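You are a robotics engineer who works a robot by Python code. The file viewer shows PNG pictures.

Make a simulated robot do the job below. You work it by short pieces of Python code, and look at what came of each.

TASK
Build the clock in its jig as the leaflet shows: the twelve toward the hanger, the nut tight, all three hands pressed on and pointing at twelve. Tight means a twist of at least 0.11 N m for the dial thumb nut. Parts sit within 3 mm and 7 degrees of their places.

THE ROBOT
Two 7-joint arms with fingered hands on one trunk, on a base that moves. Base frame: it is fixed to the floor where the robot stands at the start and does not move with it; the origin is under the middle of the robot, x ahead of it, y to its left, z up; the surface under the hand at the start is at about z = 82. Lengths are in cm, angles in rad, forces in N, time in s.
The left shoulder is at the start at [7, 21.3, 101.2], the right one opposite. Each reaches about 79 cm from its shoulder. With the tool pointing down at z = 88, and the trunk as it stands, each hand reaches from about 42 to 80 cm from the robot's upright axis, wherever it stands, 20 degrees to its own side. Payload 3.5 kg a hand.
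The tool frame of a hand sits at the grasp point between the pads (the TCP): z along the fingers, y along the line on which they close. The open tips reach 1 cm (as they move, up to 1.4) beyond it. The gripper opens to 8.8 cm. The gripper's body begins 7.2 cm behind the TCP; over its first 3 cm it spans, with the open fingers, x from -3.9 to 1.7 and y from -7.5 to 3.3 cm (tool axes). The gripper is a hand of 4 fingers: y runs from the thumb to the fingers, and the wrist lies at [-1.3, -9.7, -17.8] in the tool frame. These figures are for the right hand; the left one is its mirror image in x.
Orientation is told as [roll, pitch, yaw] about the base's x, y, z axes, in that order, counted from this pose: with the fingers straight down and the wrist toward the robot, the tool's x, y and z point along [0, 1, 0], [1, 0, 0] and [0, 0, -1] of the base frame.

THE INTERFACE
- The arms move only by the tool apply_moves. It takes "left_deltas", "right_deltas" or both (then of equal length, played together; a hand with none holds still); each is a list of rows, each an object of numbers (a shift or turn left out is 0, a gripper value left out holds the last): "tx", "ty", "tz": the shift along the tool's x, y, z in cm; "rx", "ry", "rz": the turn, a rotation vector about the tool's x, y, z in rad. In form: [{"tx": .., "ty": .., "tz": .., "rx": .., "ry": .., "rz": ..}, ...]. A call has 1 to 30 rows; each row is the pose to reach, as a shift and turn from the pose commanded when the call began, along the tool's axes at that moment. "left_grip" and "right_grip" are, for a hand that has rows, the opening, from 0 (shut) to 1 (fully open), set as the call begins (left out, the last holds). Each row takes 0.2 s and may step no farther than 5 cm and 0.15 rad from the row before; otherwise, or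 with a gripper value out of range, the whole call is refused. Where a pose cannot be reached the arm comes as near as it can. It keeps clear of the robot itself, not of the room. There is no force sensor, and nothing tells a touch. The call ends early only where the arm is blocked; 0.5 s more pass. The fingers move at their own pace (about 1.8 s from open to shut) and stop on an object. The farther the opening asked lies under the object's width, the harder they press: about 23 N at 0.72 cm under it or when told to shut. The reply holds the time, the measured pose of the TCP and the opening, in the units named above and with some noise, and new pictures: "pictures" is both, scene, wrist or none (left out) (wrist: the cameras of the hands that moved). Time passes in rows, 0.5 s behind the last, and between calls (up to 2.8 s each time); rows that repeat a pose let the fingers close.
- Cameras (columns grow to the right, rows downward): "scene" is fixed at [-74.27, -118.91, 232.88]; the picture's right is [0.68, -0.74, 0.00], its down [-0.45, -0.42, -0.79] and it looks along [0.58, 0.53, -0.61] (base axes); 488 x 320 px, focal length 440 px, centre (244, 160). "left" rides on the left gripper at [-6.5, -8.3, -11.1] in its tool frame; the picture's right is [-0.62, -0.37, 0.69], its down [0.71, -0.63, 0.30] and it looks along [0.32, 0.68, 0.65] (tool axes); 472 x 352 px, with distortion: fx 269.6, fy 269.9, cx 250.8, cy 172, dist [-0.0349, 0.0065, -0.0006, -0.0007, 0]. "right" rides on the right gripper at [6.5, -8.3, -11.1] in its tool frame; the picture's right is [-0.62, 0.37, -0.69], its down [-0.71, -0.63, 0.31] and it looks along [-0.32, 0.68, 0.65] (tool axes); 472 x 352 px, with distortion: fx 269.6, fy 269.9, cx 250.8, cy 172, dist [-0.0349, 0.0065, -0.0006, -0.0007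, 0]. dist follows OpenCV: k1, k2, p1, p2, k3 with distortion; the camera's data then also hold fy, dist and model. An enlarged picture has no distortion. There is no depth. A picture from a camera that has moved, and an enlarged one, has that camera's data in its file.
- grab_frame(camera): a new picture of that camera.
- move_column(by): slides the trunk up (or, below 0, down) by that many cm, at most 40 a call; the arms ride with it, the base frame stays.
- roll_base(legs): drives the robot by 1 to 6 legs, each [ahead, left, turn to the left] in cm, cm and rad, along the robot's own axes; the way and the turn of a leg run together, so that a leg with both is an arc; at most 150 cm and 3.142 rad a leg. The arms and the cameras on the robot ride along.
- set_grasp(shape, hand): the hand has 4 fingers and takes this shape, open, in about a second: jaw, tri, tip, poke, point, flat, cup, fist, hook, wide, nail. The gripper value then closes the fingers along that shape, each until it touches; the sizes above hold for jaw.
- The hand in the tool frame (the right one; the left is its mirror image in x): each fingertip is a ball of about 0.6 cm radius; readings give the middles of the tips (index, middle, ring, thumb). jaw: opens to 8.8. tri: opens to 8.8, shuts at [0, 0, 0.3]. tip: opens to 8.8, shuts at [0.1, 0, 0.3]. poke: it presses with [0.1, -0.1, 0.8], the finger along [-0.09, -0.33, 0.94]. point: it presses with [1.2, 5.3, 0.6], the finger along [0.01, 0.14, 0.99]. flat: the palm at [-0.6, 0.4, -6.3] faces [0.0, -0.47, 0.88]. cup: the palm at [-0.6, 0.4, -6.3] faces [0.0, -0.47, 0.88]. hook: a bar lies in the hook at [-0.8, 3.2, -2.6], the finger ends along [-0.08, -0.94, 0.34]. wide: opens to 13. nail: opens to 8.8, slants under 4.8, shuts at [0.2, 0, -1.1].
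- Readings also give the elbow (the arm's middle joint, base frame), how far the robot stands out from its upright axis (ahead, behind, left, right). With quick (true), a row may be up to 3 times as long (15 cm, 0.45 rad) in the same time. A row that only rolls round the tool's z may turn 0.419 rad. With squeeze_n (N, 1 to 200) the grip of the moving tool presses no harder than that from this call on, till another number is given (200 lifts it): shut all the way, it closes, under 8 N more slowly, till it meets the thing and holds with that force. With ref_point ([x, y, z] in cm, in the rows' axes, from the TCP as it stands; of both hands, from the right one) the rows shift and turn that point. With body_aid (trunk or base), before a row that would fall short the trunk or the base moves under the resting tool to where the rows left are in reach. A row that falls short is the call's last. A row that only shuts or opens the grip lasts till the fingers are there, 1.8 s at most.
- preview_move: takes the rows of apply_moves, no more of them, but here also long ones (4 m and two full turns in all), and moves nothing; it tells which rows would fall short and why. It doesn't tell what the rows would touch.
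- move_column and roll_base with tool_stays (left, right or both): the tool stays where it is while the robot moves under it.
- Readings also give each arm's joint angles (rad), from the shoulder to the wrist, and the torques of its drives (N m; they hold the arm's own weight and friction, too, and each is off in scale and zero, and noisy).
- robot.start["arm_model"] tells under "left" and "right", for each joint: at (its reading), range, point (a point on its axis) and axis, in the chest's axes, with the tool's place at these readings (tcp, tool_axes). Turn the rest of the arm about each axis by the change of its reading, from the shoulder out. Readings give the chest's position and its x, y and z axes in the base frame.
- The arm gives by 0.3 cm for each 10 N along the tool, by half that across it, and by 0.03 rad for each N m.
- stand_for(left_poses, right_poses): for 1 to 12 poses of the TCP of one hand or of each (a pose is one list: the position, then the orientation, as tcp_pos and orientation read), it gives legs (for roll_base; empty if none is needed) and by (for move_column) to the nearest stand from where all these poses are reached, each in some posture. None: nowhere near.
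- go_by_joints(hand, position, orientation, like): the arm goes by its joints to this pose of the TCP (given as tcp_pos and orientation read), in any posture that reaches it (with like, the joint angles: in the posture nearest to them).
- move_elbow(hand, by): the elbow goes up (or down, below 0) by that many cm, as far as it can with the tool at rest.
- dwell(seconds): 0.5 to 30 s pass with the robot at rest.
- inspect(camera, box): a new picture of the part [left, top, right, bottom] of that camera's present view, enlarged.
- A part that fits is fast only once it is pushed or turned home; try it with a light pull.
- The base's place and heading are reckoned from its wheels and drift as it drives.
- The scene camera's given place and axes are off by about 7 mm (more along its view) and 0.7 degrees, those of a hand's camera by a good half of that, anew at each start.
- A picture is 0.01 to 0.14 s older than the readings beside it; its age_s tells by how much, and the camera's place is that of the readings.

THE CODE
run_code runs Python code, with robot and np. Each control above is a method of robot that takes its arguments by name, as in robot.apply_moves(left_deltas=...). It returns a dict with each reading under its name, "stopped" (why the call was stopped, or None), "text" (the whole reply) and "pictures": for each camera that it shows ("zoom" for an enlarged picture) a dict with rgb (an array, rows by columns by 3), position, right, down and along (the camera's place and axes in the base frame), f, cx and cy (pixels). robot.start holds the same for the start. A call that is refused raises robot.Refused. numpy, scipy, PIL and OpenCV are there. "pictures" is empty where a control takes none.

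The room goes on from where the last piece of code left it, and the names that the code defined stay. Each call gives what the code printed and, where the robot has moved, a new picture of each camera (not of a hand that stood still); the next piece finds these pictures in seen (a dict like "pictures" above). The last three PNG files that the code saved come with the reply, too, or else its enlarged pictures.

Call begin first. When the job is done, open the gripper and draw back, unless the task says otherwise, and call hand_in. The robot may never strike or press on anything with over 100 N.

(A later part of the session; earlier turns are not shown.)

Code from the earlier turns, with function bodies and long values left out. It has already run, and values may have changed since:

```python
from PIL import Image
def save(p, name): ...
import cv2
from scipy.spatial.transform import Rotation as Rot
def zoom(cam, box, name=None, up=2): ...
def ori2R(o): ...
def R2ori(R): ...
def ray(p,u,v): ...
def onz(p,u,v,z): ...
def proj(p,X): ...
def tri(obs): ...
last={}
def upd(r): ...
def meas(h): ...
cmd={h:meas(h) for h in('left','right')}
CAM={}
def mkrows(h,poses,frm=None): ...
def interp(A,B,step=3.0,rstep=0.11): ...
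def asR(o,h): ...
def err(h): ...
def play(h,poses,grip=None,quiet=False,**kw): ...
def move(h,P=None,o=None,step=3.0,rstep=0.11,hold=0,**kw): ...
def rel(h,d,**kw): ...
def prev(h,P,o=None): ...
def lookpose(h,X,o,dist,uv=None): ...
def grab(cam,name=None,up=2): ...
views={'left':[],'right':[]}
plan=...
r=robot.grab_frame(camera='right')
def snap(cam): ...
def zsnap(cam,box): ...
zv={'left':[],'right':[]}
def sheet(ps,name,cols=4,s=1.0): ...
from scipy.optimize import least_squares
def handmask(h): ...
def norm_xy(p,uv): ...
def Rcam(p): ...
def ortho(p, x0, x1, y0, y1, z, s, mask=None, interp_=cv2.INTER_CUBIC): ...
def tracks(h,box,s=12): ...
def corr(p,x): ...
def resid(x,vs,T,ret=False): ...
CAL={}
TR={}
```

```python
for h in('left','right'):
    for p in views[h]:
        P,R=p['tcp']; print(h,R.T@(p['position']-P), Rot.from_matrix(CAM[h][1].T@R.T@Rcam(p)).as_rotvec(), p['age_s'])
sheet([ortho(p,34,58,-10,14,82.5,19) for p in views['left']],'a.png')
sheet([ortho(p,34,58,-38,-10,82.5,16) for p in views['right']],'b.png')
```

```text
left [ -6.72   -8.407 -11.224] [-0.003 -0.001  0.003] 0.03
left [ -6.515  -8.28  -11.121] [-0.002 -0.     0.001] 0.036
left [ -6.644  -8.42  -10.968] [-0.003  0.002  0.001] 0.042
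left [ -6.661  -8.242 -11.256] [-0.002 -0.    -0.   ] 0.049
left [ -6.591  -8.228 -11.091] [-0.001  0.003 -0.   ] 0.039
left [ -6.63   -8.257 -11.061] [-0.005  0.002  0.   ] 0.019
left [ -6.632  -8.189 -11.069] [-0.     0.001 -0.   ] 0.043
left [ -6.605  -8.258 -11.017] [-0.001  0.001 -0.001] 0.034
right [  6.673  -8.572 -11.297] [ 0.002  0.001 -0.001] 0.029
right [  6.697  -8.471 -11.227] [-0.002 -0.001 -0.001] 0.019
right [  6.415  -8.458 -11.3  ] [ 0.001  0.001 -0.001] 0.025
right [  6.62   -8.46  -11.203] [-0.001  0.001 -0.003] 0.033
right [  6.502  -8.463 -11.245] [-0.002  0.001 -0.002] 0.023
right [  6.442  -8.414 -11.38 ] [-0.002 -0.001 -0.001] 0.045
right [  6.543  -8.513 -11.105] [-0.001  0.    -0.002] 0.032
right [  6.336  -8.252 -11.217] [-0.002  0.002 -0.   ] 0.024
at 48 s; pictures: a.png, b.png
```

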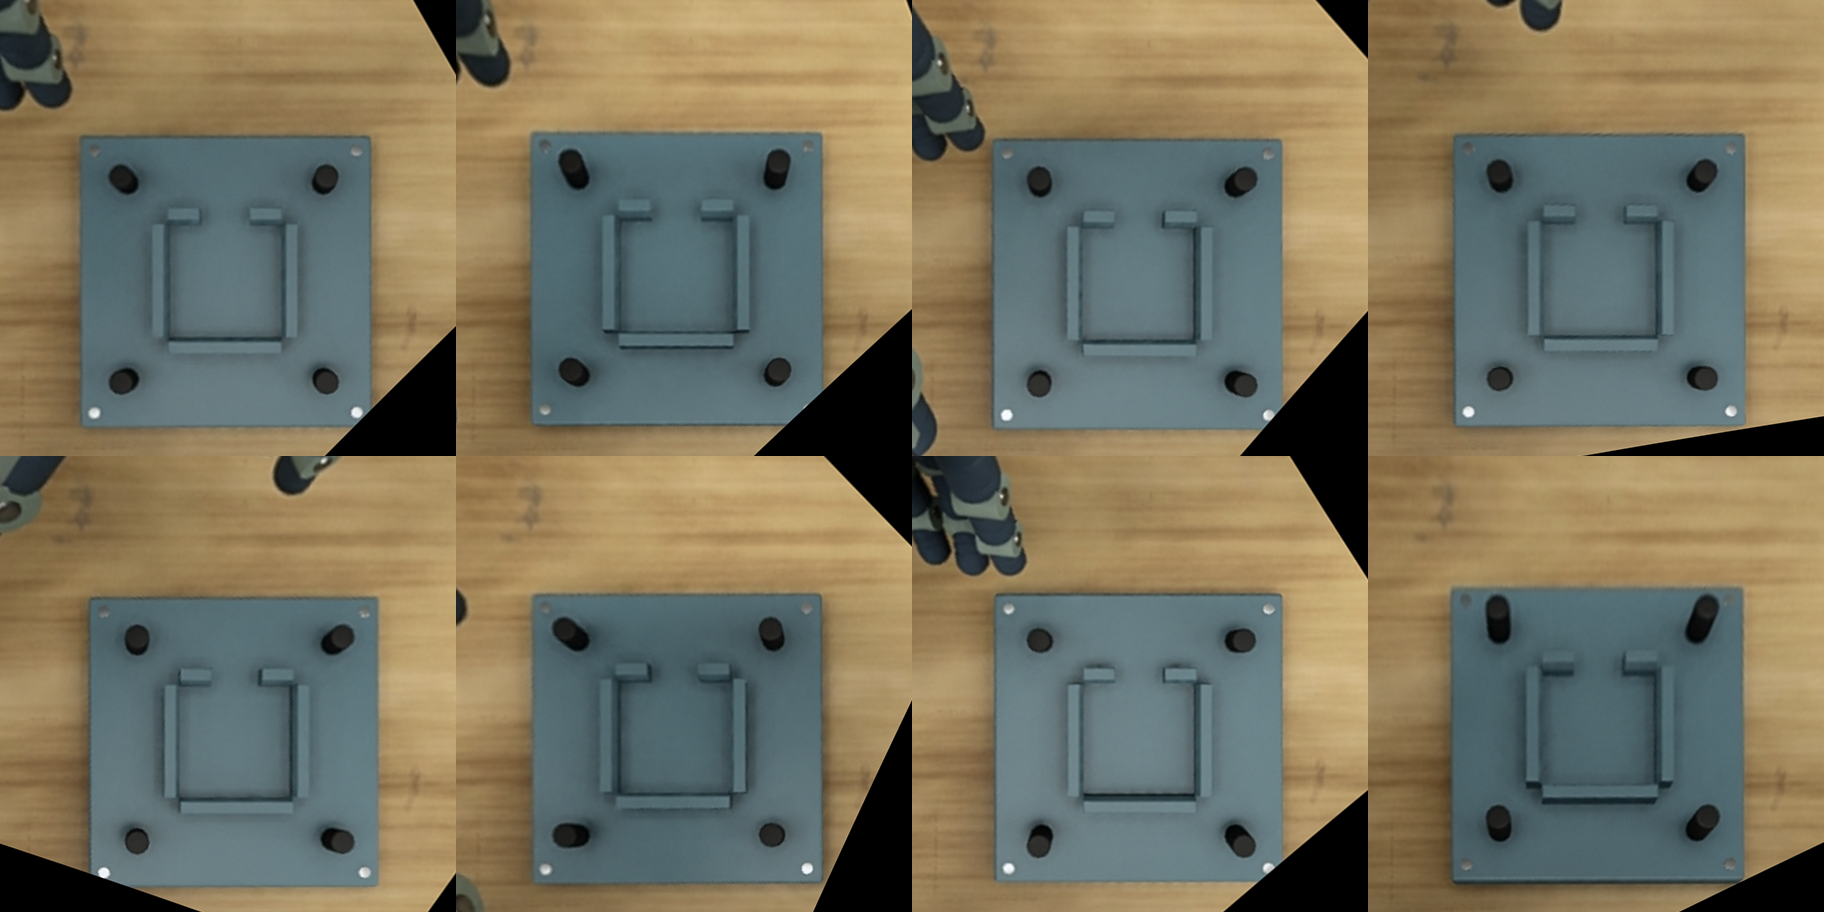

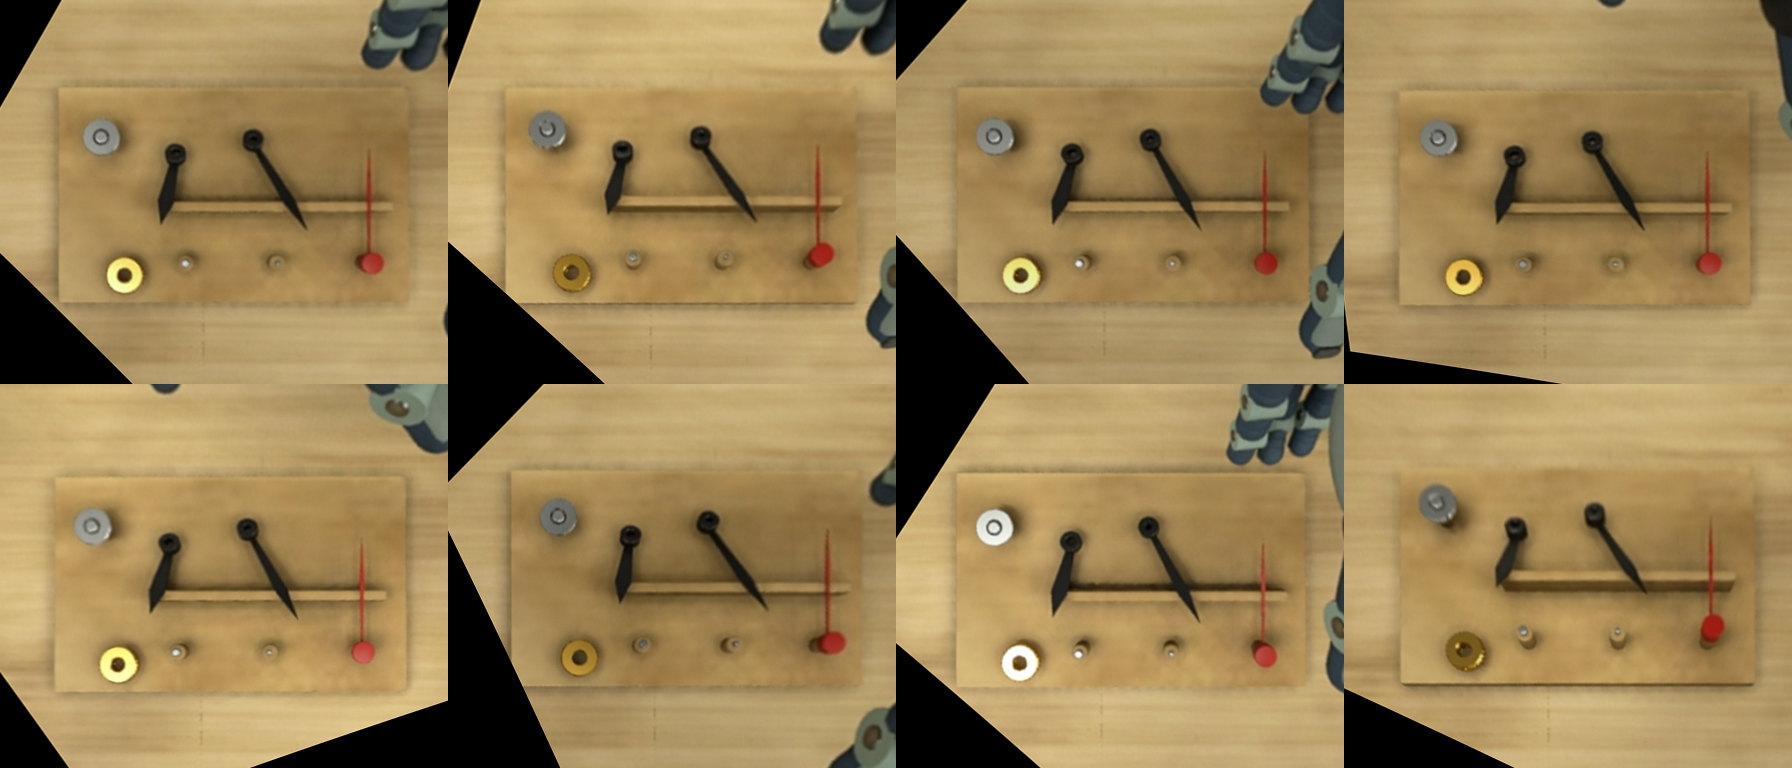

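```python
for h in('left','right'):
    for p,(o,d) in zip(views[h],plan):
        if h=='left': o=[-o[0],o[1],-o[2]]
        P=lookpose(h,[45,2,82] if h=='left' else [46,-24,82],o,d+1); R=ori2R(o)
        Rt=Rcam(p)@CAM[h][1].T
        c0=np.array([-6.5 if h=='left' else 6.5,-8.3,-11.1])
        print(h,'cam-derived',p['position']-Rt@c0-P, Rot.from_matrix(Rt@R.T).as_rotvec(),' read',p['tcp'][0]-P,Rot.from_matrix(p['tcp'][1]@R.T).as_rotvec())
sheet([zv['right'][i] for i in(1,7,5,6)],'a.png',cols=2,s=2)
```

```text
left cam-derived [-0.085 -0.077 -0.049] [0.001 0.003 0.002]  read [-0.032  0.093 -0.23 ] [-0.003  0.001  0.003]
left cam-derived [0.039 0.185 0.019] [-0.002  0.001  0.001]  read [ 0.031  0.175 -0.003] [-0.004 -0.     0.001]
left cam-derived [-0.115 -0.031 -0.033] [-0.004  0.003 -0.   ]  read [ 0.092  0.138 -0.006] [-0.004 -0.001  0.   ]
left cam-derived [ 0.015 -0.024  0.092] [ 0.001 -0.     0.005]  read [ 0.013  0.137 -0.038] [-0.001 -0.     0.003]
left cam-derived [-0.151 -0.068 -0.081] [0.001 0.001 0.002]  read [-0.068  0.001 -0.028] [-0.    -0.001  0.002]
left cam-derived [-0.047 -0.125 -0.229] [0.001 0.004 0.003]  read [-0.038 -0.021 -0.159] [ 0.001 -0.001 -0.   ]
left cam-derived [-0.065 -0.165 -0.182] [-0.005 -0.    -0.004]  read [-0.107 -0.01  -0.107] [-0.004 -0.001 -0.005]
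left cam-derived [-0.17  -0.083 -0.147] [-0.007  0.002 -0.001]  read [-0.158  0.03  -0.046] [-0.006 -0.    -0.002]
right cam-derived [-0.351  0.132  0.268] [ 0.001 -0.001  0.002]  read [-0.238 -0.044 -0.041] [0.001 0.    0.001]
right cam-derived [-0.326  0.236  0.227] [-0.005  0.002  0.002]  read [-0.151  0.058  0.073] [-0.004 -0.     0.003]
right cam-derived [-0.29  -0.051  0.235] [-0.003  0.001  0.   ]  read [-0.258  0.083  0.003] [-0.003  0.002 -0.001]
right cam-derived [-0.369  0.155  0.168] [-0.002 -0.003  0.006]  read [-0.23   0.133 -0.003] [ 0.    -0.002  0.003]
right cam-derived [-0.36   0.053  0.207] [-0.001 -0.002 -0.001]  read [-0.337  0.164 -0.003] [ 0.001 -0.    -0.001]
right cam-derived [-0.257 -0.002  0.248] [-0.  0.  0.]  read [-0.188  0.008 -0.052] [-0.001 -0.002  0.001]
right cam-derived [-0.337 -0.048  0.146] [-0.004 -0.005  0.001]  read [-0.176 -0.048 -0.005] [-0.004 -0.006 -0.   ]
right cam-derived [-0.226  0.022  0.152] [-0.001  0.002 -0.005]  read [-0.32   0.2    0.023] [ 0.     0.002 -0.003]
at 48 s; pictures: a.png
```

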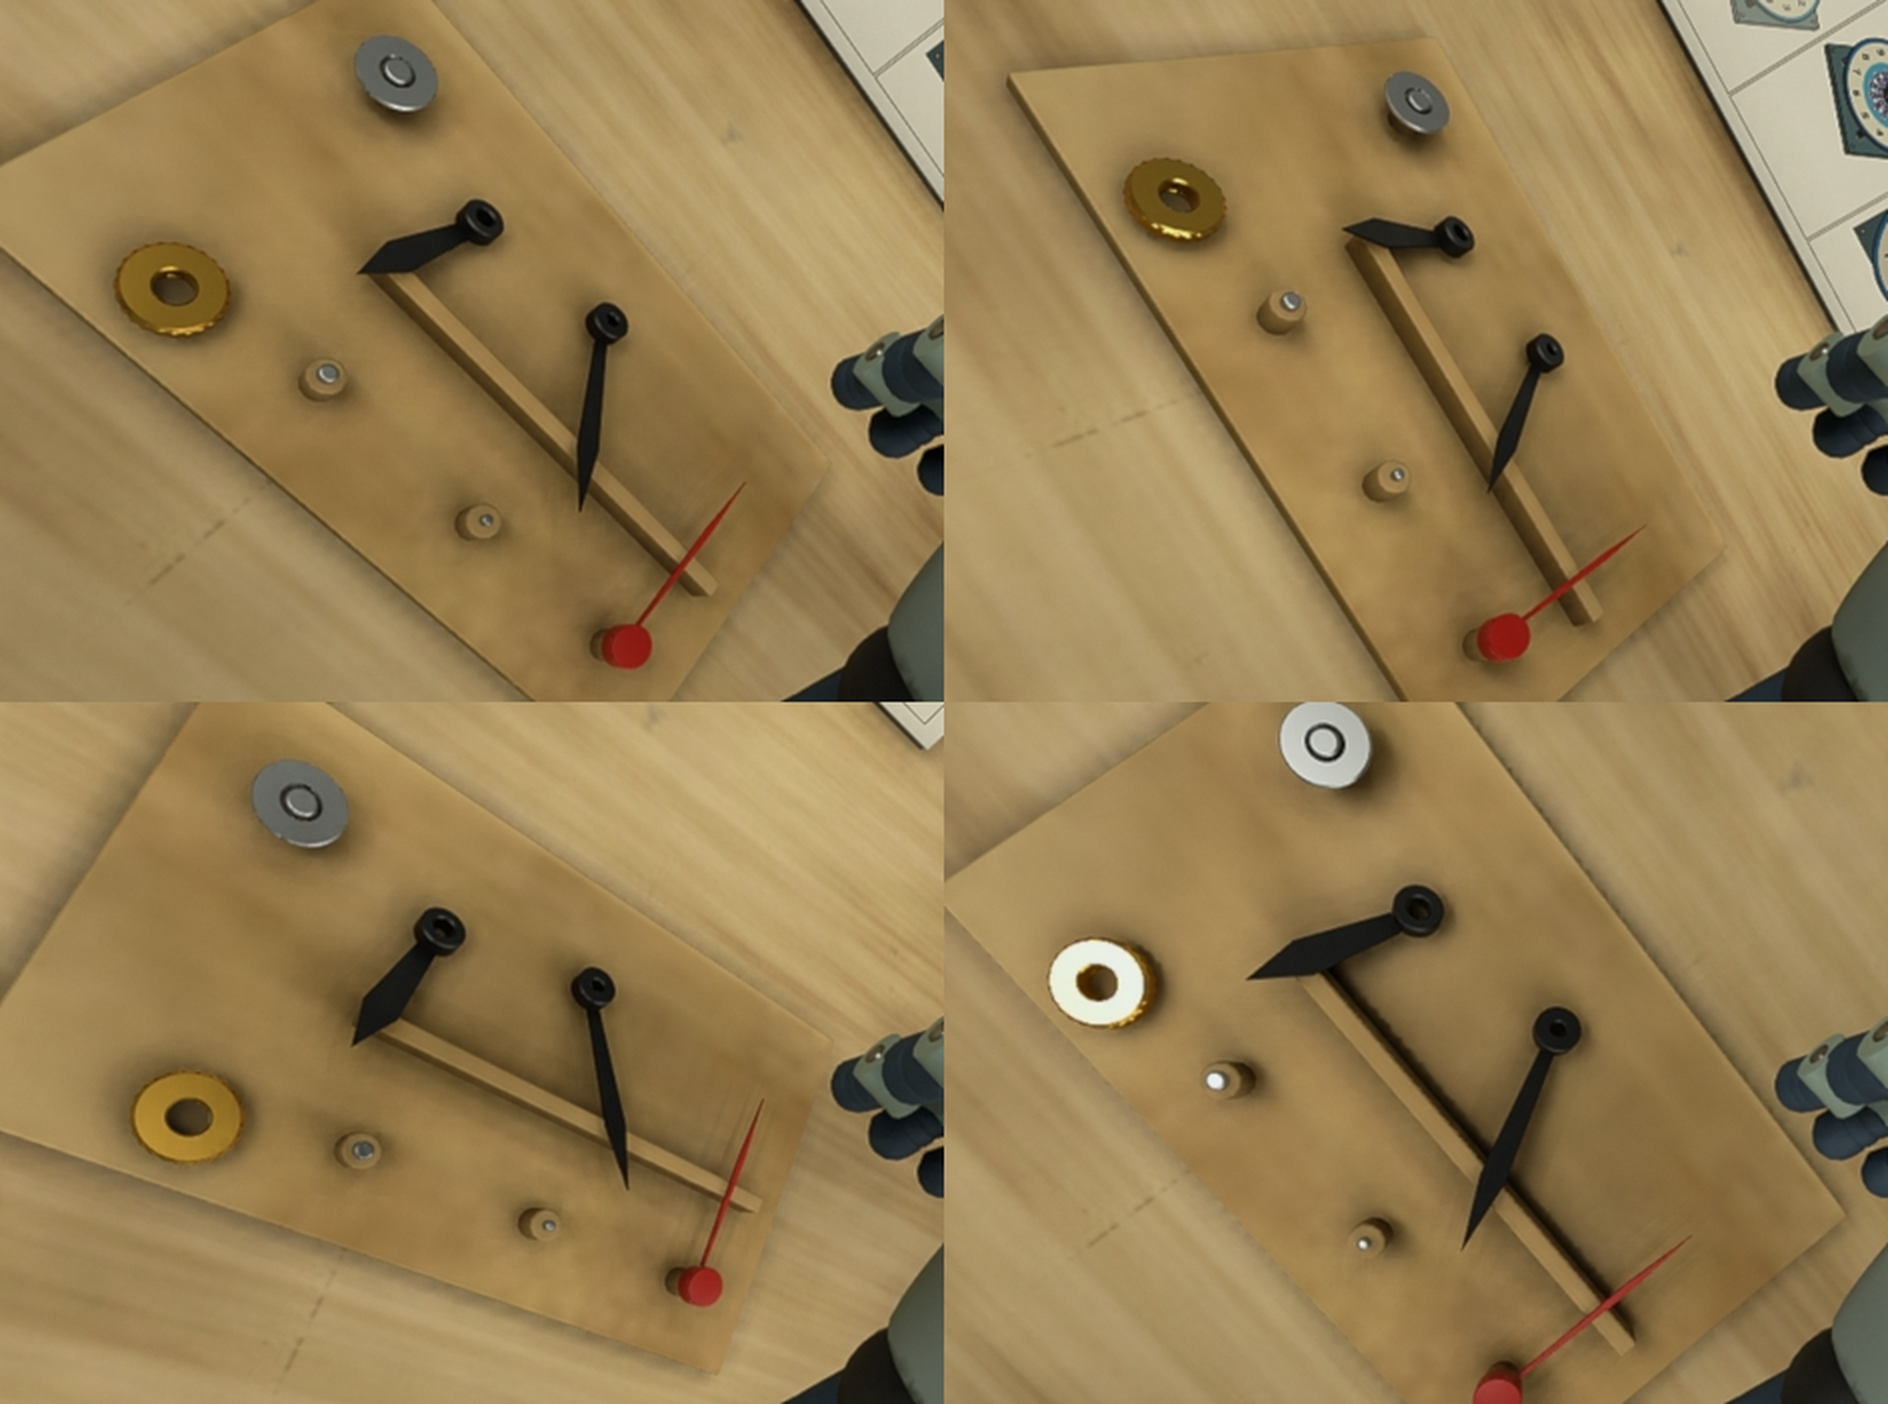

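```python
for h in('left','right'):
    for p,(o,d) in zip(views[h],plan):
        if h=='left': o=[-o[0],o[1],-o[2]]
        p['cmd']=(lookpose(h,[45,2,82] if h=='left' else [46,-24,82],o,d+1),ori2R(o))
def snap(cam):
    upd(robot.dwell(seconds=0.5))
    p=robot.grab_frame(camera=cam); q=dict(p['pictures'][cam]); q['tcp']=meas(cam); q['hand']=cam; q['cmd']=cmd[cam]
    return q
plan2=[([0,0.4,0],42,(150,150)),([0,0.4,0],24,(150,150)),([0,0.4,0],32,(250,50)),([0,0.4,0],32,(70,270)),([0,0.4,0.7],40,(80,80)),([0,0.4,0.7],24,(200,90))]
for o,d,uv in plan2:
    o=[-o[0],o[1],-o[2]]; P=lookpose('left',[45,2,82],o,d,(501-uv[0],uv[1])); 
    if P[2]<90.5: print('skip',P); continue
    move('left',P,o,hold=1); views['left'].append(snap('left'))
move('left',[48,28,102],[0,0.4,0])
for o,d,uv in plan2:
    P=lookpose('right',[46,-24,82],o,d,uv)
    if P[2]<90.5: print('skip',P); continue
    move('right',P,o,hold=1); views['right'].append(snap('right'))
sheet(views['right'][8:]+views['left'][8:],'a.png')
```

```text
left at [40.17, 7.28, 109.6] [-0.005, 0.402, -0.003] open 8.79 err [-0.006  0.065 -0.176] [-0.005  0.002 -0.001]
left at [43.41, 7.77, 92.09] [-0.003, 0.402, -0.003] open 8.79 err [-0.246 -0.034 -0.036] [-0.003  0.002 -0.002]
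left at [27.96, 8.5, 93.31] [-0.004, 0.4, -0.004] open 8.79 err [-0.174 -0.09  -0.132] [-0.004  0.    -0.002]
left at [55.48, 4.3, 99.41] [-0.005, 0.4, -0.003] open 8.79 err [-0.058  0.014 -0.053] [-0.005  0.    -0.001]
left at [52.43, 17.55, 106.42] [-0.002, 0.4, -0.699] open 8.79 err [-0.142  0.083 -0.143] [-0.001  0.001  0.002]
skip [43.683 11.99  90.055]
left at [48.03, 28.22, 101.85] [-0.002, 0.401, -0.002] open 8.79 err [ 0.03  0.22 -0.15] [-0.002  0.001 -0.001]
right at [40.97, -29.08, 109.68] [-0.001, 0.4, -0.001] open 8.76 err [-0.373  0.183  0.114] [-0.001  0.    -0.001]
right at [44.37, -29.74, 91.99] [-0.003, 0.396, 0.0] open 8.76 err [-0.417  0.083  0.082] [-0.003 -0.004  0.001]
right at [32.61, -30.31, 92.87] [-0.002, 0.396, 0.002] open 8.76 err [ 3.34   0.269 -0.386] [-0.002 -0.004  0.003]
right at [59.94, -26.19, 98.91] [0.0, 0.401, -0.001] open 8.76 err [ 3.266  0.158 -0.322] [ 0.     0.001 -0.001]
right at [57.17, -38.25, 105.57] [0.0, 0.397, 0.649] open 8.76 err [ 3.483  1.156 -0.762] [ 0.002 -0.002 -0.051]
skip [ 44.783 -33.909  89.848]
at 76 s; pictures: scene, right, left, a.png
```

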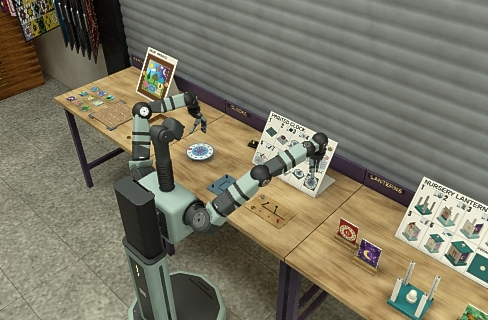

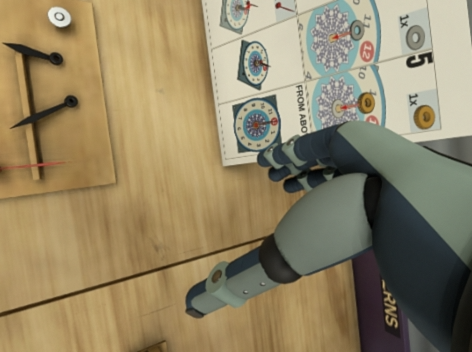

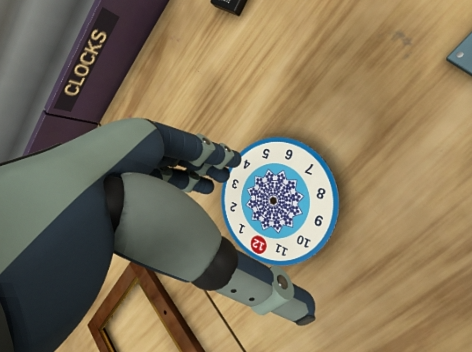

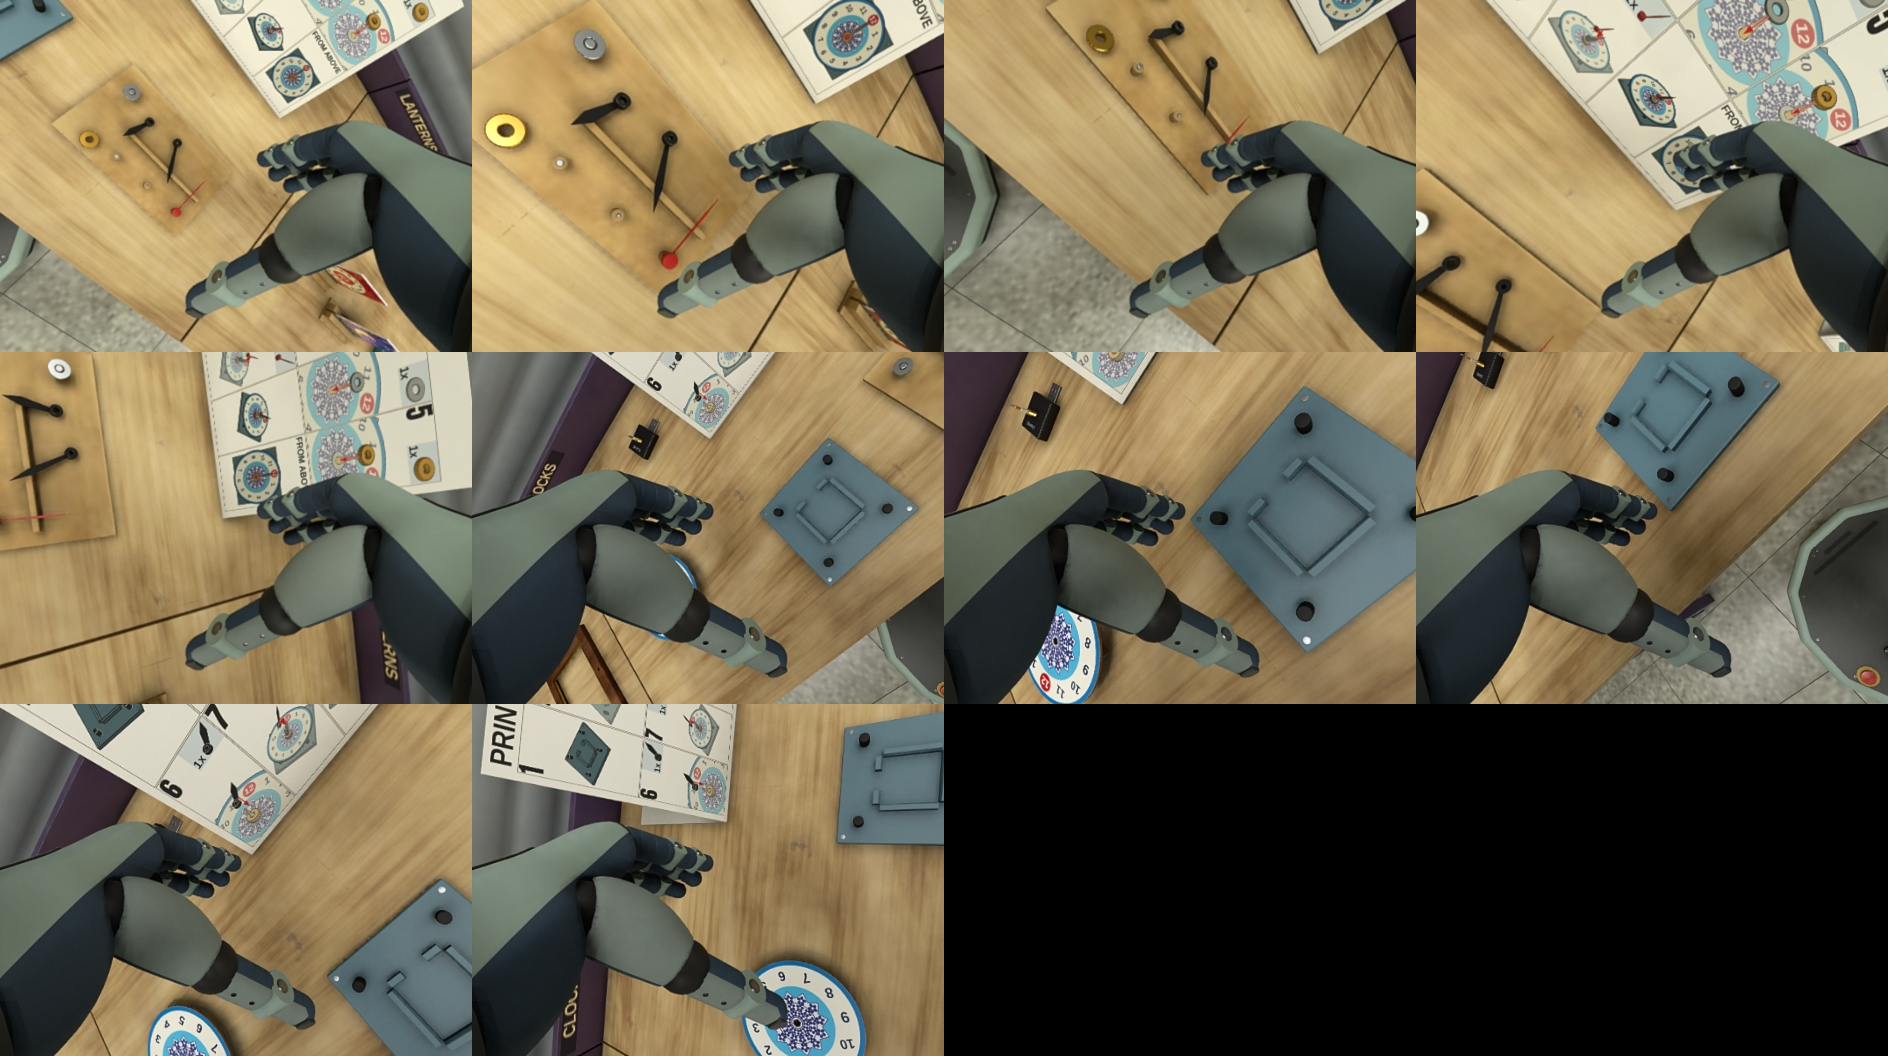

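```python
STD=('time_s','left_','right_','trunk travel','robot x','stands out','chest ')
class Short(Exception): pass
def play(h,poses,grip=None,quiet=False,tol=0.7,**kw):
    r=None
    for i in range(0,len(poses),30):
        ch=poses[i:i+30]; a={h+'_deltas':mkrows(h,ch)}
        if grip is not None and i==0: a[h+'_grip']=float(grip)
        r=upd(robot.apply_moves(**a,**kw))
        cmd[h]=(np.array(ch[-1][0],float),ch[-1][1])
        extra=[l for l in r['text'].split('\n') if l.strip() and not l.startswith(STD)]
        if extra: print('MSG:',extra)
        e=err(h)
        if r['stopped'] or np.linalg.norm(e[0])>tol or np.linalg.norm(e[1])>0.04 or any('short' in l for l in extra):
            print('PROBLEM',r['stopped'],e,last[h+'_tcp_pos'],last[h+'_orientation']); cmd[h]=meas(h); raise Short()
    if not quiet:
        e=err(h); print(h,'at',last[h+'_tcp_pos'],last[h+'_orientation'],'open',last[h+'_opening'],'err',e[0],e[1])
    return r
print({k:v for k,v in last.items()})
cmd['right']=meas('right')
move('right',[46,-30,102],[0,0.3,0.2])

from scipy.sparse import lil_matrix
NOM={}
for h in('left','right'):
    c=np.mean([p['tcp'][1].T@(p['position']-p['tcp'][0]) for p in views[h]],0)
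    Rm=Rot.from_matrix([p['tcp'][1].T@Rcam(p) for p in views[h]]).mean().as_matrix()
    NOM[h]=(c,Rm); print(h,c,Rm)
def toolpose(p):
    h=p['hand']; c,Rm=NOM[h]
    R1=p['tcp'][1]; R2=Rcam(p)@Rm.T; R=Rot.from_matrix([R1,R2]).mean().as_matrix()
    return 0.5*(p['tcp'][0]+p['position']-R@c),R
def BA(vs,T,h,x0=None,sp=0.06,sr=0.0015,sm=(0.4,0.008)):
    n=len(vs); tp=[toolpose(p) for p in vs]; c,Rm=NOM[h]
    Pv=np.array([t[0] for t in tp]); Rv=np.array([t[1] for t in tp])
    ki=np.array([k for ob in T for k,_ in ob]); pi=np.array([j for j,ob in enumerate(T) for _ in ob]); xy=np.array([q for ob in T for _,q in ob])
    _,X0=resid(np.zeros(6),vs,T,True)
    def f(z):
        m=z[:6]; d=z[6:6+6*n].reshape(n,6); X=z[6+6*n:].reshape(-1,3)
        R=Rot.from_rotvec(d[:,3:]).as_matrix()@Rv; P=Pv+d[:,:3]
        C=P+R@(c+m[:3]); RC=R@Rm@Rot.from_rotvec(m[3:]).as_matrix()
        cc=np.einsum('nji,nj->ni',RC[ki],X[pi]-C[ki])
        e=((cc[:,:2]/cc[:,2:]-xy)*270/0.3).ravel()
        e=np.sign(e)*np.sqrt(2*(np.sqrt(1+e*e)-1))
        return np.r_[e,m[:3]/sm[0],m[3:]/sm[1],(d/[sp,sp,sp,sr,sr,sr]).ravel()]
    z0=np.r_[np.zeros(6+6*n),X0.ravel()]
    s=least_squares(f,z0,x_scale='jac',max_nfev=25)
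    e=s.fun[:2*len(ki)].reshape(-1,2); rm=np.array([np.sqrt((e[pi==j]**2).mean()) for j in range(len(T))])
    cov=np.linalg.inv(s.jac.T@s.jac)
    return s.x[:6],s.x[6:6+6*n].reshape(n,6),s.x[6+6*n:].reshape(-1,3),rm,np.sqrt(np.diag(cov)[:6])
RES={}
for h,box in(('right',(30,66,-48,-4)),('left',(30,66,-14,24))):
    T=tracks(h,box)
    m,d,X,rm,sd=BA(views[h],T,h); print(h,len(T),m,sd,np.median(rm))
    T=[t for t,r_ in zip(T,rm) if r_<np.percentile(rm,65)]
    m,d,X,rm,sd=BA(views[h],T,h); print(h,len(T),m,sd,np.median(rm)); print(d); print(np.sort(X[:,2]).round(2))
    RES[h]=(m,d,X,T)
```

```text
{'stopped': None, 'time_s': 76.2, 'left_tcp_pos': [48.08, 28.1, 101.94], 'left_orientation': [-0.003, 0.402, -0.005], 'left_opening': 8.79, 'left_shape': 'jaw', 'left_fingertips': [[-0.5, 4.87, 0.19], [0.88, 5.0, 0.31], [2.29, 5.06, 0.06], [-0.06, -5.06, 0.13]], 'left_joint angles': [2.777, 0.428, 0.429, 1.515, 1.014, -0.874, -0.742], 'left_joint torques': [6.5, -2.64, 3.01, -3.88, -0.37, 0.27, 0.08], 'left_elbow': [19.36, 32.62, 125.67], 'right_tcp_pos': [57.15, -38.22, 105.52], 'right_orientation': [0.002, 0.397, 0.649], 'right_opening': 8.76, 'right_shape': 'jaw', 'right_fingertips': [[0.47, 4.88, 0.19], [-0.92, 5.0, 0.32], [-2.29, 4.94, 0.03], [-0.01, -5.07, 0.12]], 'right_joint angles': [2.342, 0.353, -0.054, 0.576, -0.134, -1.58, -0.826], 'right_joint torques': [11.25, -5.04, 1.1, -6.53, -0.13, 0.14, 0.01], 'right_elbow': [29.14, -31.57, 118.31], 'trunk travel left (down, up)': [-57.5, 26.5], 'robot x, y, heading': [0.51, -0.04, 0.001], 'stands out': [64.3, 26.5, 39.6, 45.1], 'chest position': [0.32, -0.07, 101.15], 'chest axes': [[1.0, 0.0, -0.0034], [0.0, 1.0, 0.0002], [0.0034, -0.0002, 1.0]], 'arm_model': {'left': {'at': [2.80108, -0.06597, 0.46304, 1.51512, 0.43563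, -0.63216, 0.05079], 'range': [[-1.15192, 2.96706], [-0.40143, 2.56563], [-2.56563, 2.56563], [0.03491, 2.51327], [-1.46608, 1.46608], [-2.00713, 2.00713], [-3.00197, 3.00197]], 'point': [[6.75, 14.62, 0.02], [6.75, 21.37, 0.02], [9.68, 20.79, 8.35], [18.93, 18.15, 26.86], [38.61, 8.09, 23.62], [45.54, 7.87, 21.55], [48.87, 7.87, 17.18]], 'axis': [[0.0, -1.0, 0.0008], [-0.9434, 0.0003, 0.3316], [-0.3309, 0.0652, -0.9414], [0.441, 0.8927, -0.0932], [0.284, -0.0403, 0.958], [-0.0404, -0.9987, -0.03], [-0.605, 0.0006, 0.7962]], 'slides': [False, False, False, False, False, False, False], 'tcp': [55.3, 6.6, 3.81], 'tool_axes': [[0.0, 1.0, -0.0007], [1.0, 0.0, 0.004], [0.004, -0.0007, -1.0]]}, 'right': {'at': [2.96462, -0.10681, -0.83636, 1.95564, -0.73251, -0.47944, -0.20228], 'range': [[-1.15192, 2.96706], [-0.40143, 2.56563], [-2.56563, 2.56563], [0.03491, 2.51327], [-1.46608, 1.46608], [-2.00713, 2.00713], [-3.00197, 3.00197]], 'point': [[6.75, -14.46, 0.04], [6.75, -21.21, 0.05], [8.28, -20.26, 8.72], [13.79, -20.18, 28.83], [27.39, -36.74, 22.49], [33.87, -37.42, 19.36], [37.2, -37.42, 14.98]], 'axis': [[0.0, -1.0, 0.0008], [0.9848, -0.0001, -0.1737], [0.1727, 0.1074, 0.9791], [0.7186, 0.6661, -0.1998], [-0.4129, 0.1775, -0.8933], [-0.1601, -0.9797, -0.1207], [0.605, -0.0008, -0.7963]], 'slides': [False, False, False, False, False, False, False], 'tcp': [43.63, -36.17, 1.62], 'tool_axes': [[0.0001, 1.0, -0.0009], [1.0, -0.0001, 0.0039], [0.0039, -0.0009, -1.0]]}}, "right joints allow a turn about the tool's z of": [2.269, 0.0], "left joints allow a turn about the tool's z of": [0.873, -1.222], 'right hand out of reach, approached as far as the arm can': "row 7 (row 7: the arm would meet the robot's body; short by 1.1 cm and 0.052 rad)"}
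MSG: ["right joints allow a turn about the tool's z of: [0.873, -1.047]"]
right at [46.0, -29.86, 102.04] [-0.002, 0.303, 0.2] open 8.76 err [0.   0.14 0.04] [-0.002  0.003  0.001]
left [ -6.627  -8.266 -11.078] [[-0.62   0.715  0.324]
 [-0.369 -0.63   0.683]
 [ 0.693  0.304  0.654]]
right [  6.534  -8.403 -11.209] [[-0.62  -0.714 -0.325]
 [ 0.368 -0.63   0.684]
 [-0.693  0.304  0.654]]
right 199 [ 0.114 -0.326  0.197 -0.009  0.002  0.   ] [0.058 0.077 0.106 0.002 0.001 0.002] 0.9346841807722074
right 129 [ 0.102 -0.434  0.169 -0.007  0.004  0.001] [0.06  0.079 0.107 0.002 0.002 0.002] 0.6070118257811419
[[-0.029  0.034  0.053 -0.    -0.     0.   ]
 [ 0.015 -0.018  0.008 -0.     0.001 -0.001]
 [ 0.012  0.025 -0.046  0.    -0.    -0.001]
 [-0.006 -0.015  0.021  0.     0.001 -0.001]
 [-0.015  0.045  0.038 -0.001  0.001 -0.001]
 [-0.027  0.012  0.023  0.     0.     0.   ]
 [-0.039  0.03   0.017 -0.001  0.     0.001]
 [-0.046 -0.015 -0.066  0.    -0.    -0.002]
 [ 0.101 -0.058  0.012 -0.001 -0.002  0.002]
 [ 0.042 -0.015 -0.005  0.001 -0.001 -0.   ]
 [-0.006 -0.003  0.01   0.001  0.    -0.   ]
 [ 0.001  0.023 -0.006  0.001  0.     0.   ]
 [-0.004 -0.044 -0.058 -0.001 -0.001  0.001]]
[81.8  81.88 81.89 81.89 81.89 82.02 82.02 82.02 82.03 82.03 82.04 82.04 82.04 82.09 82.12 82.13 82.17 82.17 82.18 82.19 82.21 82.21 82.22 82.23 82.26 82.28
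 82.29 82.29 82.34 82.4  82.41 82.41 82.42 82.43 82.47 82.48 82.51 82.53 82.55 82.59 82.63 82.77 82.88 82.89 82.9  82.91 82.93 82.93 82.94 82.96 82.99 82.99
 83.   83.   83.   83.01 83.03 83.03 83.08 83.15 83.17 83.17 83.18 83.19 83.21 83.22 83.23 83.24 83.25 83.25 83.25 83.25 83.26 83.26 83.27 83.27 83.27 83.31
 83.36 83.39 83.48 83.55 83.56 83.58 83.58 83.59 83.6  83.62 83.63 83.66 83.66 83.66 83.67 83.68 83.69 83.69 83.7  83.7  83.71 83.72 83.72 83.73 83.73 83.74
 83.74 83.75 83.75 83.75 83.75 83.76 83.76 83.79 83.8  83.81 83.81 83.81 83.82 83.86 83.86 83.88 83.91 83.91 83.94 83.95 83.96 83.99 84.02 84.03 84.11]
left 183 [ 0.18  -0.273  0.506  0.004  0.004 -0.005] [0.058 0.076 0.104 0.002 0.001 0.002] 0.902175453371296
left 119 [ 0.185 -0.255  0.514  0.005  0.004 -0.005] [0.062 0.078 0.106 0.002 0.002 0.002] 0.7110012691186662
[[-0.038  0.034 -0.06   0.002 -0.001 -0.002]
 [-0.047 -0.14  -0.011 -0.001 -0.     0.   ]
 [ 0.002  0.004 -0.035 -0.     0.001 -0.   ]
 [-0.048 -0.005 -0.043 -0.     0.    -0.002]
 [-0.015  0.005  0.098 -0.001  0.    -0.   ]
 [-0.043  0.012 -0.008 -0.    -0.002  0.001]
 [ 0.008 -0.018  0.02  -0.    -0.    -0.001]
 [ 0.035  0.01   0.062  0.002  0.002  0.001]
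 [-0.019  0.003 -0.018  0.     0.    -0.   ]
 [ 0.046  0.028 -0.04  -0.002 -0.001  0.002]
 [ 0.063 -0.002  0.08  -0.    -0.     0.002]
 [ 0.006  0.004 -0.083 -0.     0.001  0.   ]
 [ 0.05   0.064  0.039  0.    -0.001 -0.001]]
[81.91 81.92 81.92 81.93 81.97 81.98 81.98 81.99 81.99 81.99 81.99 81.99 82.   82.   82.01 82.01 82.01 82.01 82.02 82.02 82.02 82.03 82.03 82.03 82.04 82.04
 82.04 82.04 82.05 82.05 82.06 82.06 82.06 82.06 82.06 82.07 82.07 82.07 82.07 82.07 82.08 82.08 82.08 82.08 82.08 82.08 82.08 82.08 82.08 82.09 82.09 82.09
 82.09 82.09 82.09 82.09 82.1  82.1  82.1  82.11 82.12 82.12 82.13 82.14 82.15 82.16 82.16 82.16 82.18 82.18 82.18 82.2  82.21 82.25 82.28 82.31 82.47 82.48
 82.53 82.54 82.58 82.6  82.6  82.62 82.63 82.64 82.64 82.65 83.   83.05 83.05 83.06 83.08 83.08 83.12 83.12 83.13 83.15 83.2  83.22 83.23 83.25 83.26 83.27
 83.28 83.28 83.3  83.31 83.32 83.37 83.39 83.43 83.43 83.44 83.45 83.47 83.47 83.49 83.67]
at 78 s; pictures: scene, right
```

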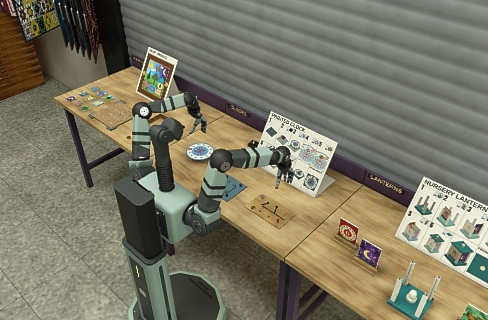

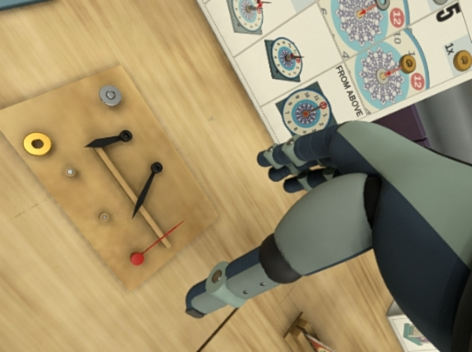

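```python
STD=STD+('right joints allow','left joints allow')
MNT={h:(NOM[h][0]+RES[h][0][:3], NOM[h][1]@Rot.from_rotvec(RES[h][0][3:]).as_matrix()) for h in NOM}
def withpose(p,P,R):
    q=dict(p); c,Rm=MNT[p['hand']]; q['position']=P+R@c; q['right'],q['down'],q['along']=(R@Rm).T; q['tool']=(P,R); return q
def fix(p):
    return withpose(p,*toolpose(p))
def intool(p):
    return withpose(p,np.zeros(3),np.eye(3))
def zat(h,X,half,tool=False):
    # enlarged picture around a 3D point (base frame or tool frame); half = half width in px
    base=dict(f=269.6,fy=269.9,cx=250.8,cy=172.0,dist=np.array([-0.0349,0.0065,-0.0006,-0.0007,0]),hand=h)
    q=withpose(base,np.zeros(3),np.eye(3)) if tool else withpose(base,*meas(h))
    u,v=proj(q,X)[0]; hv=half*352/472
    u=np.clip(u,half,472-half); v=np.clip(v,hv,352-hv)
    z=zsnap(h,[round(u-half),round(v-hv),round(u+half),round(v+hv)]); z['cmd']=cmd[h]
    return fix(z)
def draw(p,name=None,up=2,pts=(),lines=(),balls=(),col=(255,0,255),gain=1.0,grid=0):
    a=np.asarray(p['rgb']).astype(np.float32)
    if gain!=1: a=255*(a/255)**(1/gain)
    im=cv2.resize(a.astype(np.uint8),None,fx=up,fy=up,interpolation=cv2.INTER_CUBIC)
    T=lambda X:((proj(p,X)+0.5)*up-0.5)
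    for X in pts:
        u,v=T(X)[0]; cv2.drawMarker(im,(int(round(u)),int(round(v))),col,cv2.MARKER_CROSS,9,1)
    for Ls in lines:
        cv2.polylines(im,[np.round(T(Ls)*16).astype(np.int32)],False,col,1,cv2.LINE_AA,4)
    for X,r in balls:
        d=np.array(X)-p['position']; n=d/np.linalg.norm(d); a1=np.cross(n,[0.3,0.2,1]); a1/=np.linalg.norm(a1); a2=np.cross(n,a1)
        t=np.linspace(0,2*np.pi,40)[:,None]
        cv2.polylines(im,[np.round(T(np.array(X)+r*(np.cos(t)*a1+np.sin(t)*a2))*16).astype(np.int32)],False,col,1,cv2.LINE_AA,4)
    if name: Image.fromarray(im).save(name)
    return im
def circ(C,r,n=(0,0,1)):
    n=np.array(n,float); n/=np.linalg.norm(n); a1=np.cross(n,[0.1,1,0.05]); a1/=np.linalg.norm(a1); a2=np.cross(n,a1); t=np.linspace(0,2*np.pi,60)[:,None]
    return np.array(C,float)+r*(np.cos(t)*a1+np.sin(t)*a2)
ims=[]
for h in('left','right'):
    tips=last[h+'_fingertips']
    for X in (tips[1],tips[3]):
        z=intool(zat(h,X,50,tool=True)); ims.append(draw(z,balls=[(t,0.6) for t in tips],gain=1.5))
sheet(ims,'a.png',cols=2)
```

```text
at 78 s; pictures: a.png
```

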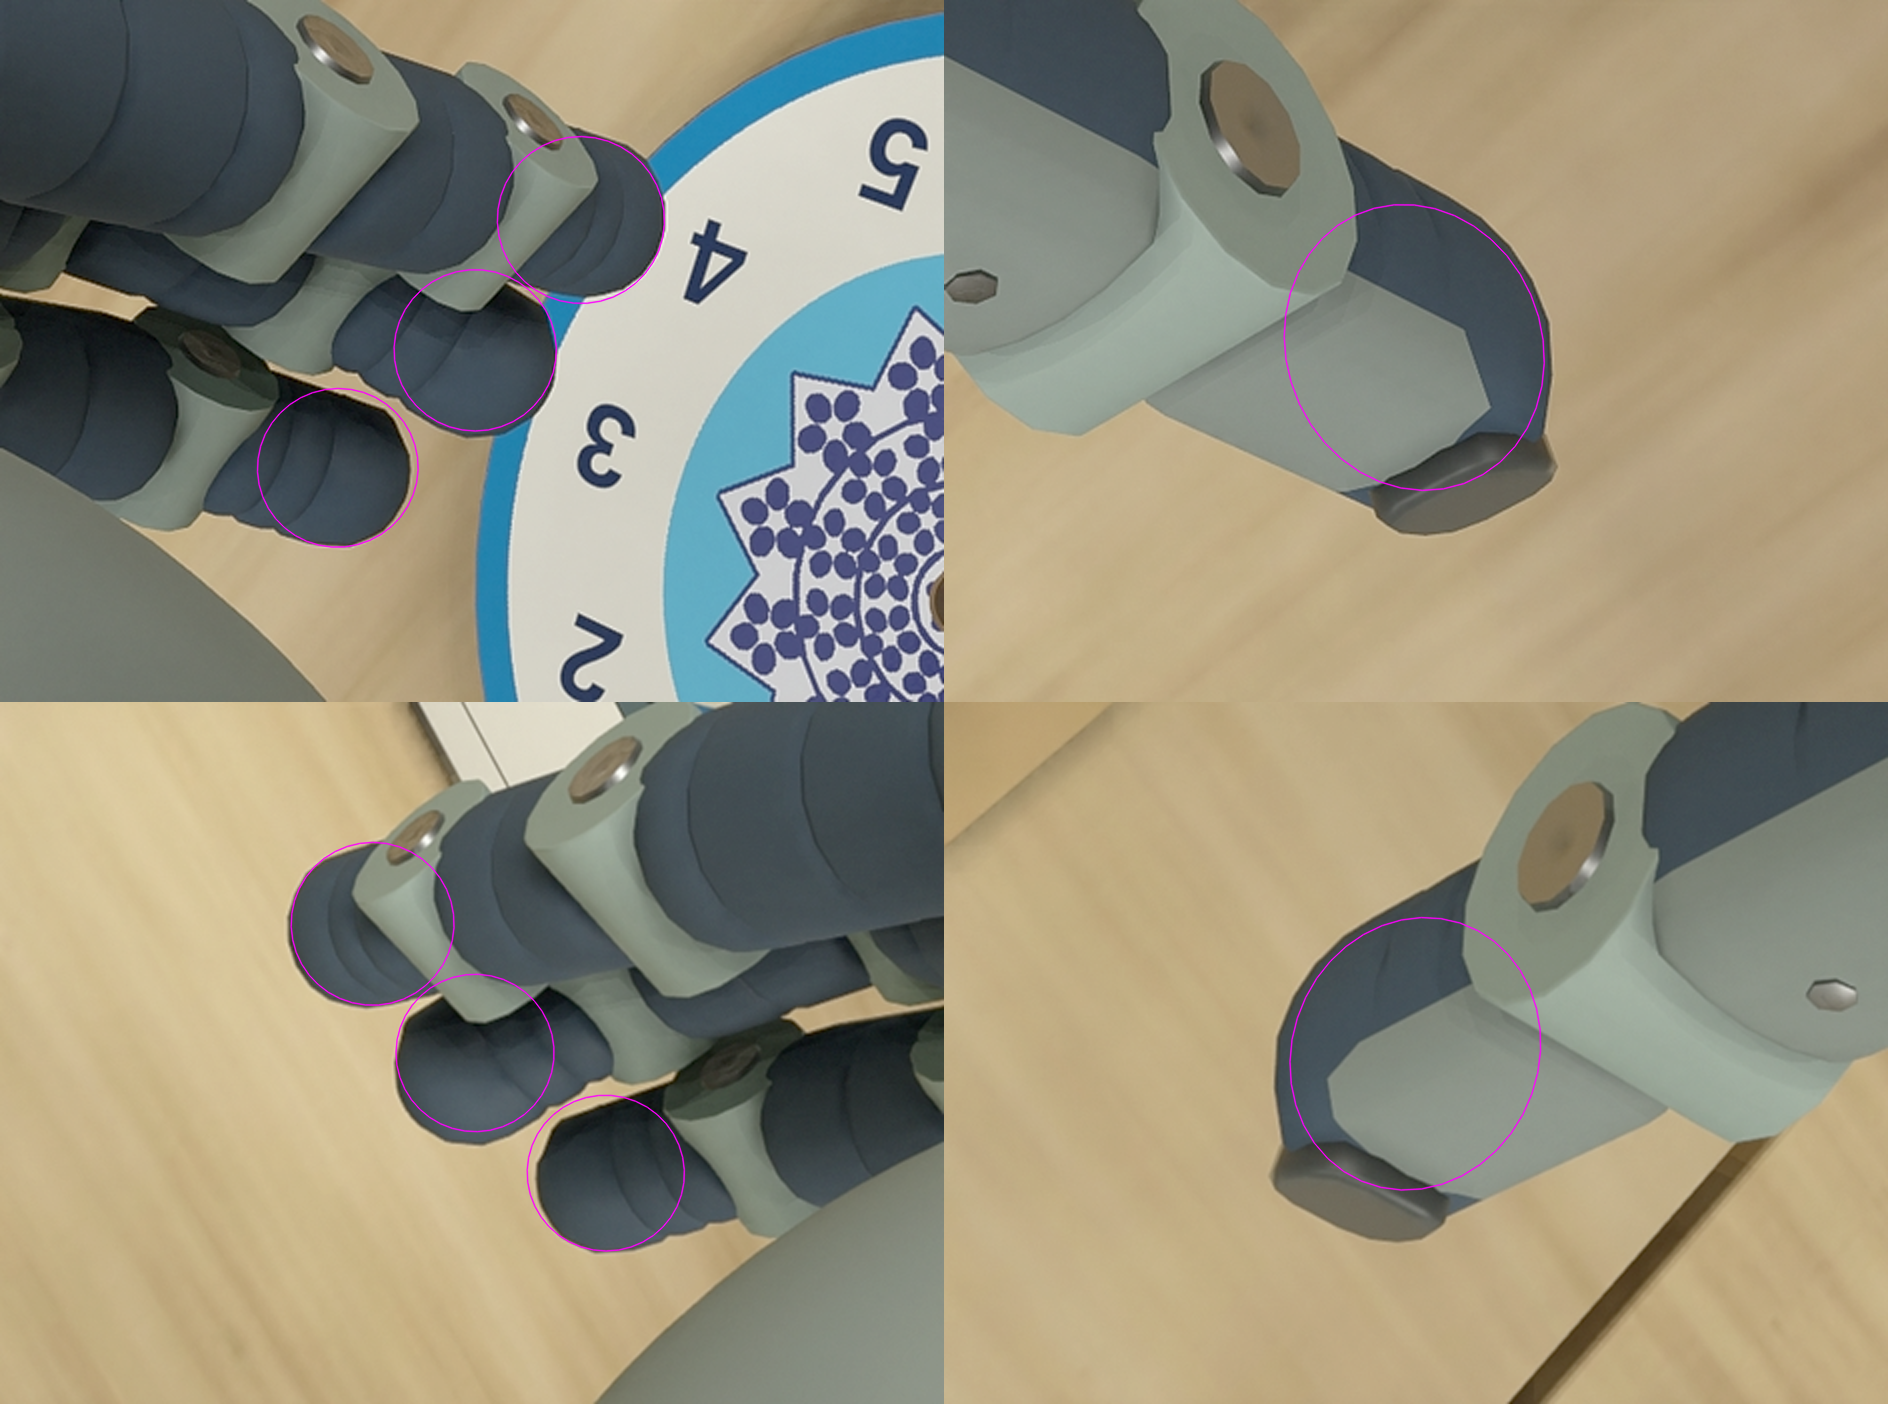

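```python
def bapose(h,k,p):
    P,R=toolpose(views[h][k]); d=RES[h][1][k]
    return withpose(p,P+d[:3],Rot.from_rotvec(d[3:]).as_matrix()@R)
ZL=[bapose('left',k,p) for k,p in enumerate(zv['left'])]; ZR=[bapose('right',k,p) for k,p in enumerate(zv['right'])]
def oshow(ps,x0,x1,y0,y1,z,s,name=None,tick=1.0,gain=1.0,lines=(),pts=()):
    if isinstance(ps,dict): ps=[ps]
    acc=0;w=0
    for p in ps:
        im,m=ortho(p,x0,x1,y0,y1,z,s,np.ones(p['rgb'].shape[:2],np.uint8)); acc=acc+im.astype(float)*m[...,None]; w=w+m[...,None].astype(float)
    im=acc/np.maximum(w,1); im=(255*(im/255)**(1/gain)).astype(np.uint8).copy()
    for x in np.arange(np.ceil(x0/tick)*tick,x1,tick):
        v=int(round((x1-x)*s)); cv2.line(im,(0,v),(10,v),(255,0,0),1); cv2.putText(im,'%g'%round(x,2),(12,v+4),0,0.4,(255,0,0),1,cv2.LINE_AA)
        for y in np.arange(np.ceil(y0/tick)*tick,y1,tick):
            u=int(round((y1-y)*s)); cv2.drawMarker(im,(u,v),(255,0,0),cv2.MARKER_CROSS,3,1)
    for y in np.arange(np.ceil(y0/tick)*tick,y1,tick):
        u=int(round((y1-y)*s)); cv2.line(im,(u,0),(u,10),(255,0,0),1); cv2.putText(im,'%g'%round(y,2),(u-10,22),0,0.4,(255,0,0),1,cv2.LINE_AA)
    for Ls in lines:
        Ls=np.array(Ls); cv2.polylines(im,[np.round(np.stack([(y1-Ls[:,1])*s,(x1-Ls[:,0])*s],1)*16).astype(np.int32)],False,(255,0,255),1,cv2.LINE_AA,4)
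    for X in pts: cv2.drawMarker(im,(int(round((y1-X[1])*s)),int(round((x1-X[0])*s))),(255,0,255),cv2.MARKER_CROSS,11,1)
    if name: Image.fromarray(im).save(name)
    return im
def focus(ps,x0,x1,y0,y1,zs,s=40):
    out=[]
    for z in zs:
        G=[]
        for p in ps:
            g=cv2.cvtColor(ortho(p,x0,x1,y0,y1,z,s),cv2.COLOR_RGB2GRAY).astype(np.float32); g=cv2.GaussianBlur(g,(0,0),1)-cv2.GaussianBlur(g,(0,0),5); G.append(g/g.std())
        out.append((np.mean(G,0)**2).mean())
    return np.array(out)
zs=np.arange(82.2,85,0.1)
for nm,b in dict(screw=(49.4,50.6,8.4,9.6),corner=(49.5,51.2,-6,-4),wall=(45.8,47.2,2.8,5.4),post=(47.3,49.3,6.3,8.4)).items():
    f=focus(ZL,*b,zs); print(nm,zs[f.argmax()],f.round(2))
oshow(ZL,34,52,-7,11,83.2,55,'a.png')
```

```text
screw 82.69999999999997 [0.3  0.34 0.41 0.51 0.66 0.74 0.6  0.32 0.15 0.11 0.1  0.1  0.11 0.11 0.12 0.14 0.14 0.13 0.13 0.14 0.16 0.18 0.19 0.21 0.21 0.22 0.21 0.13]
corner 82.69999999999997 [0.29 0.34 0.39 0.46 0.56 0.65 0.63 0.45 0.27 0.2  0.19 0.18 0.17 0.16 0.17 0.17 0.18 0.18 0.18 0.19 0.17 0.17 0.15 0.13 0.12 0.11 0.09 0.08]
wall 83.49999999999993 [0.15 0.15 0.14 0.17 0.22 0.25 0.28 0.3  0.33 0.37 0.46 0.55 0.65 0.71 0.58 0.39 0.27 0.22 0.2  0.18 0.17 0.18 0.17 0.15 0.16 0.16 0.15 0.14]
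post 84.19999999999989 [0.19 0.19 0.2  0.23 0.27 0.3  0.32 0.31 0.3  0.29 0.29 0.29 0.29 0.3  0.32 0.34 0.39 0.45 0.52 0.57 0.6  0.57 0.46 0.33 0.22 0.18 0.16 0.16]
at 78 s; pictures: a.png
```

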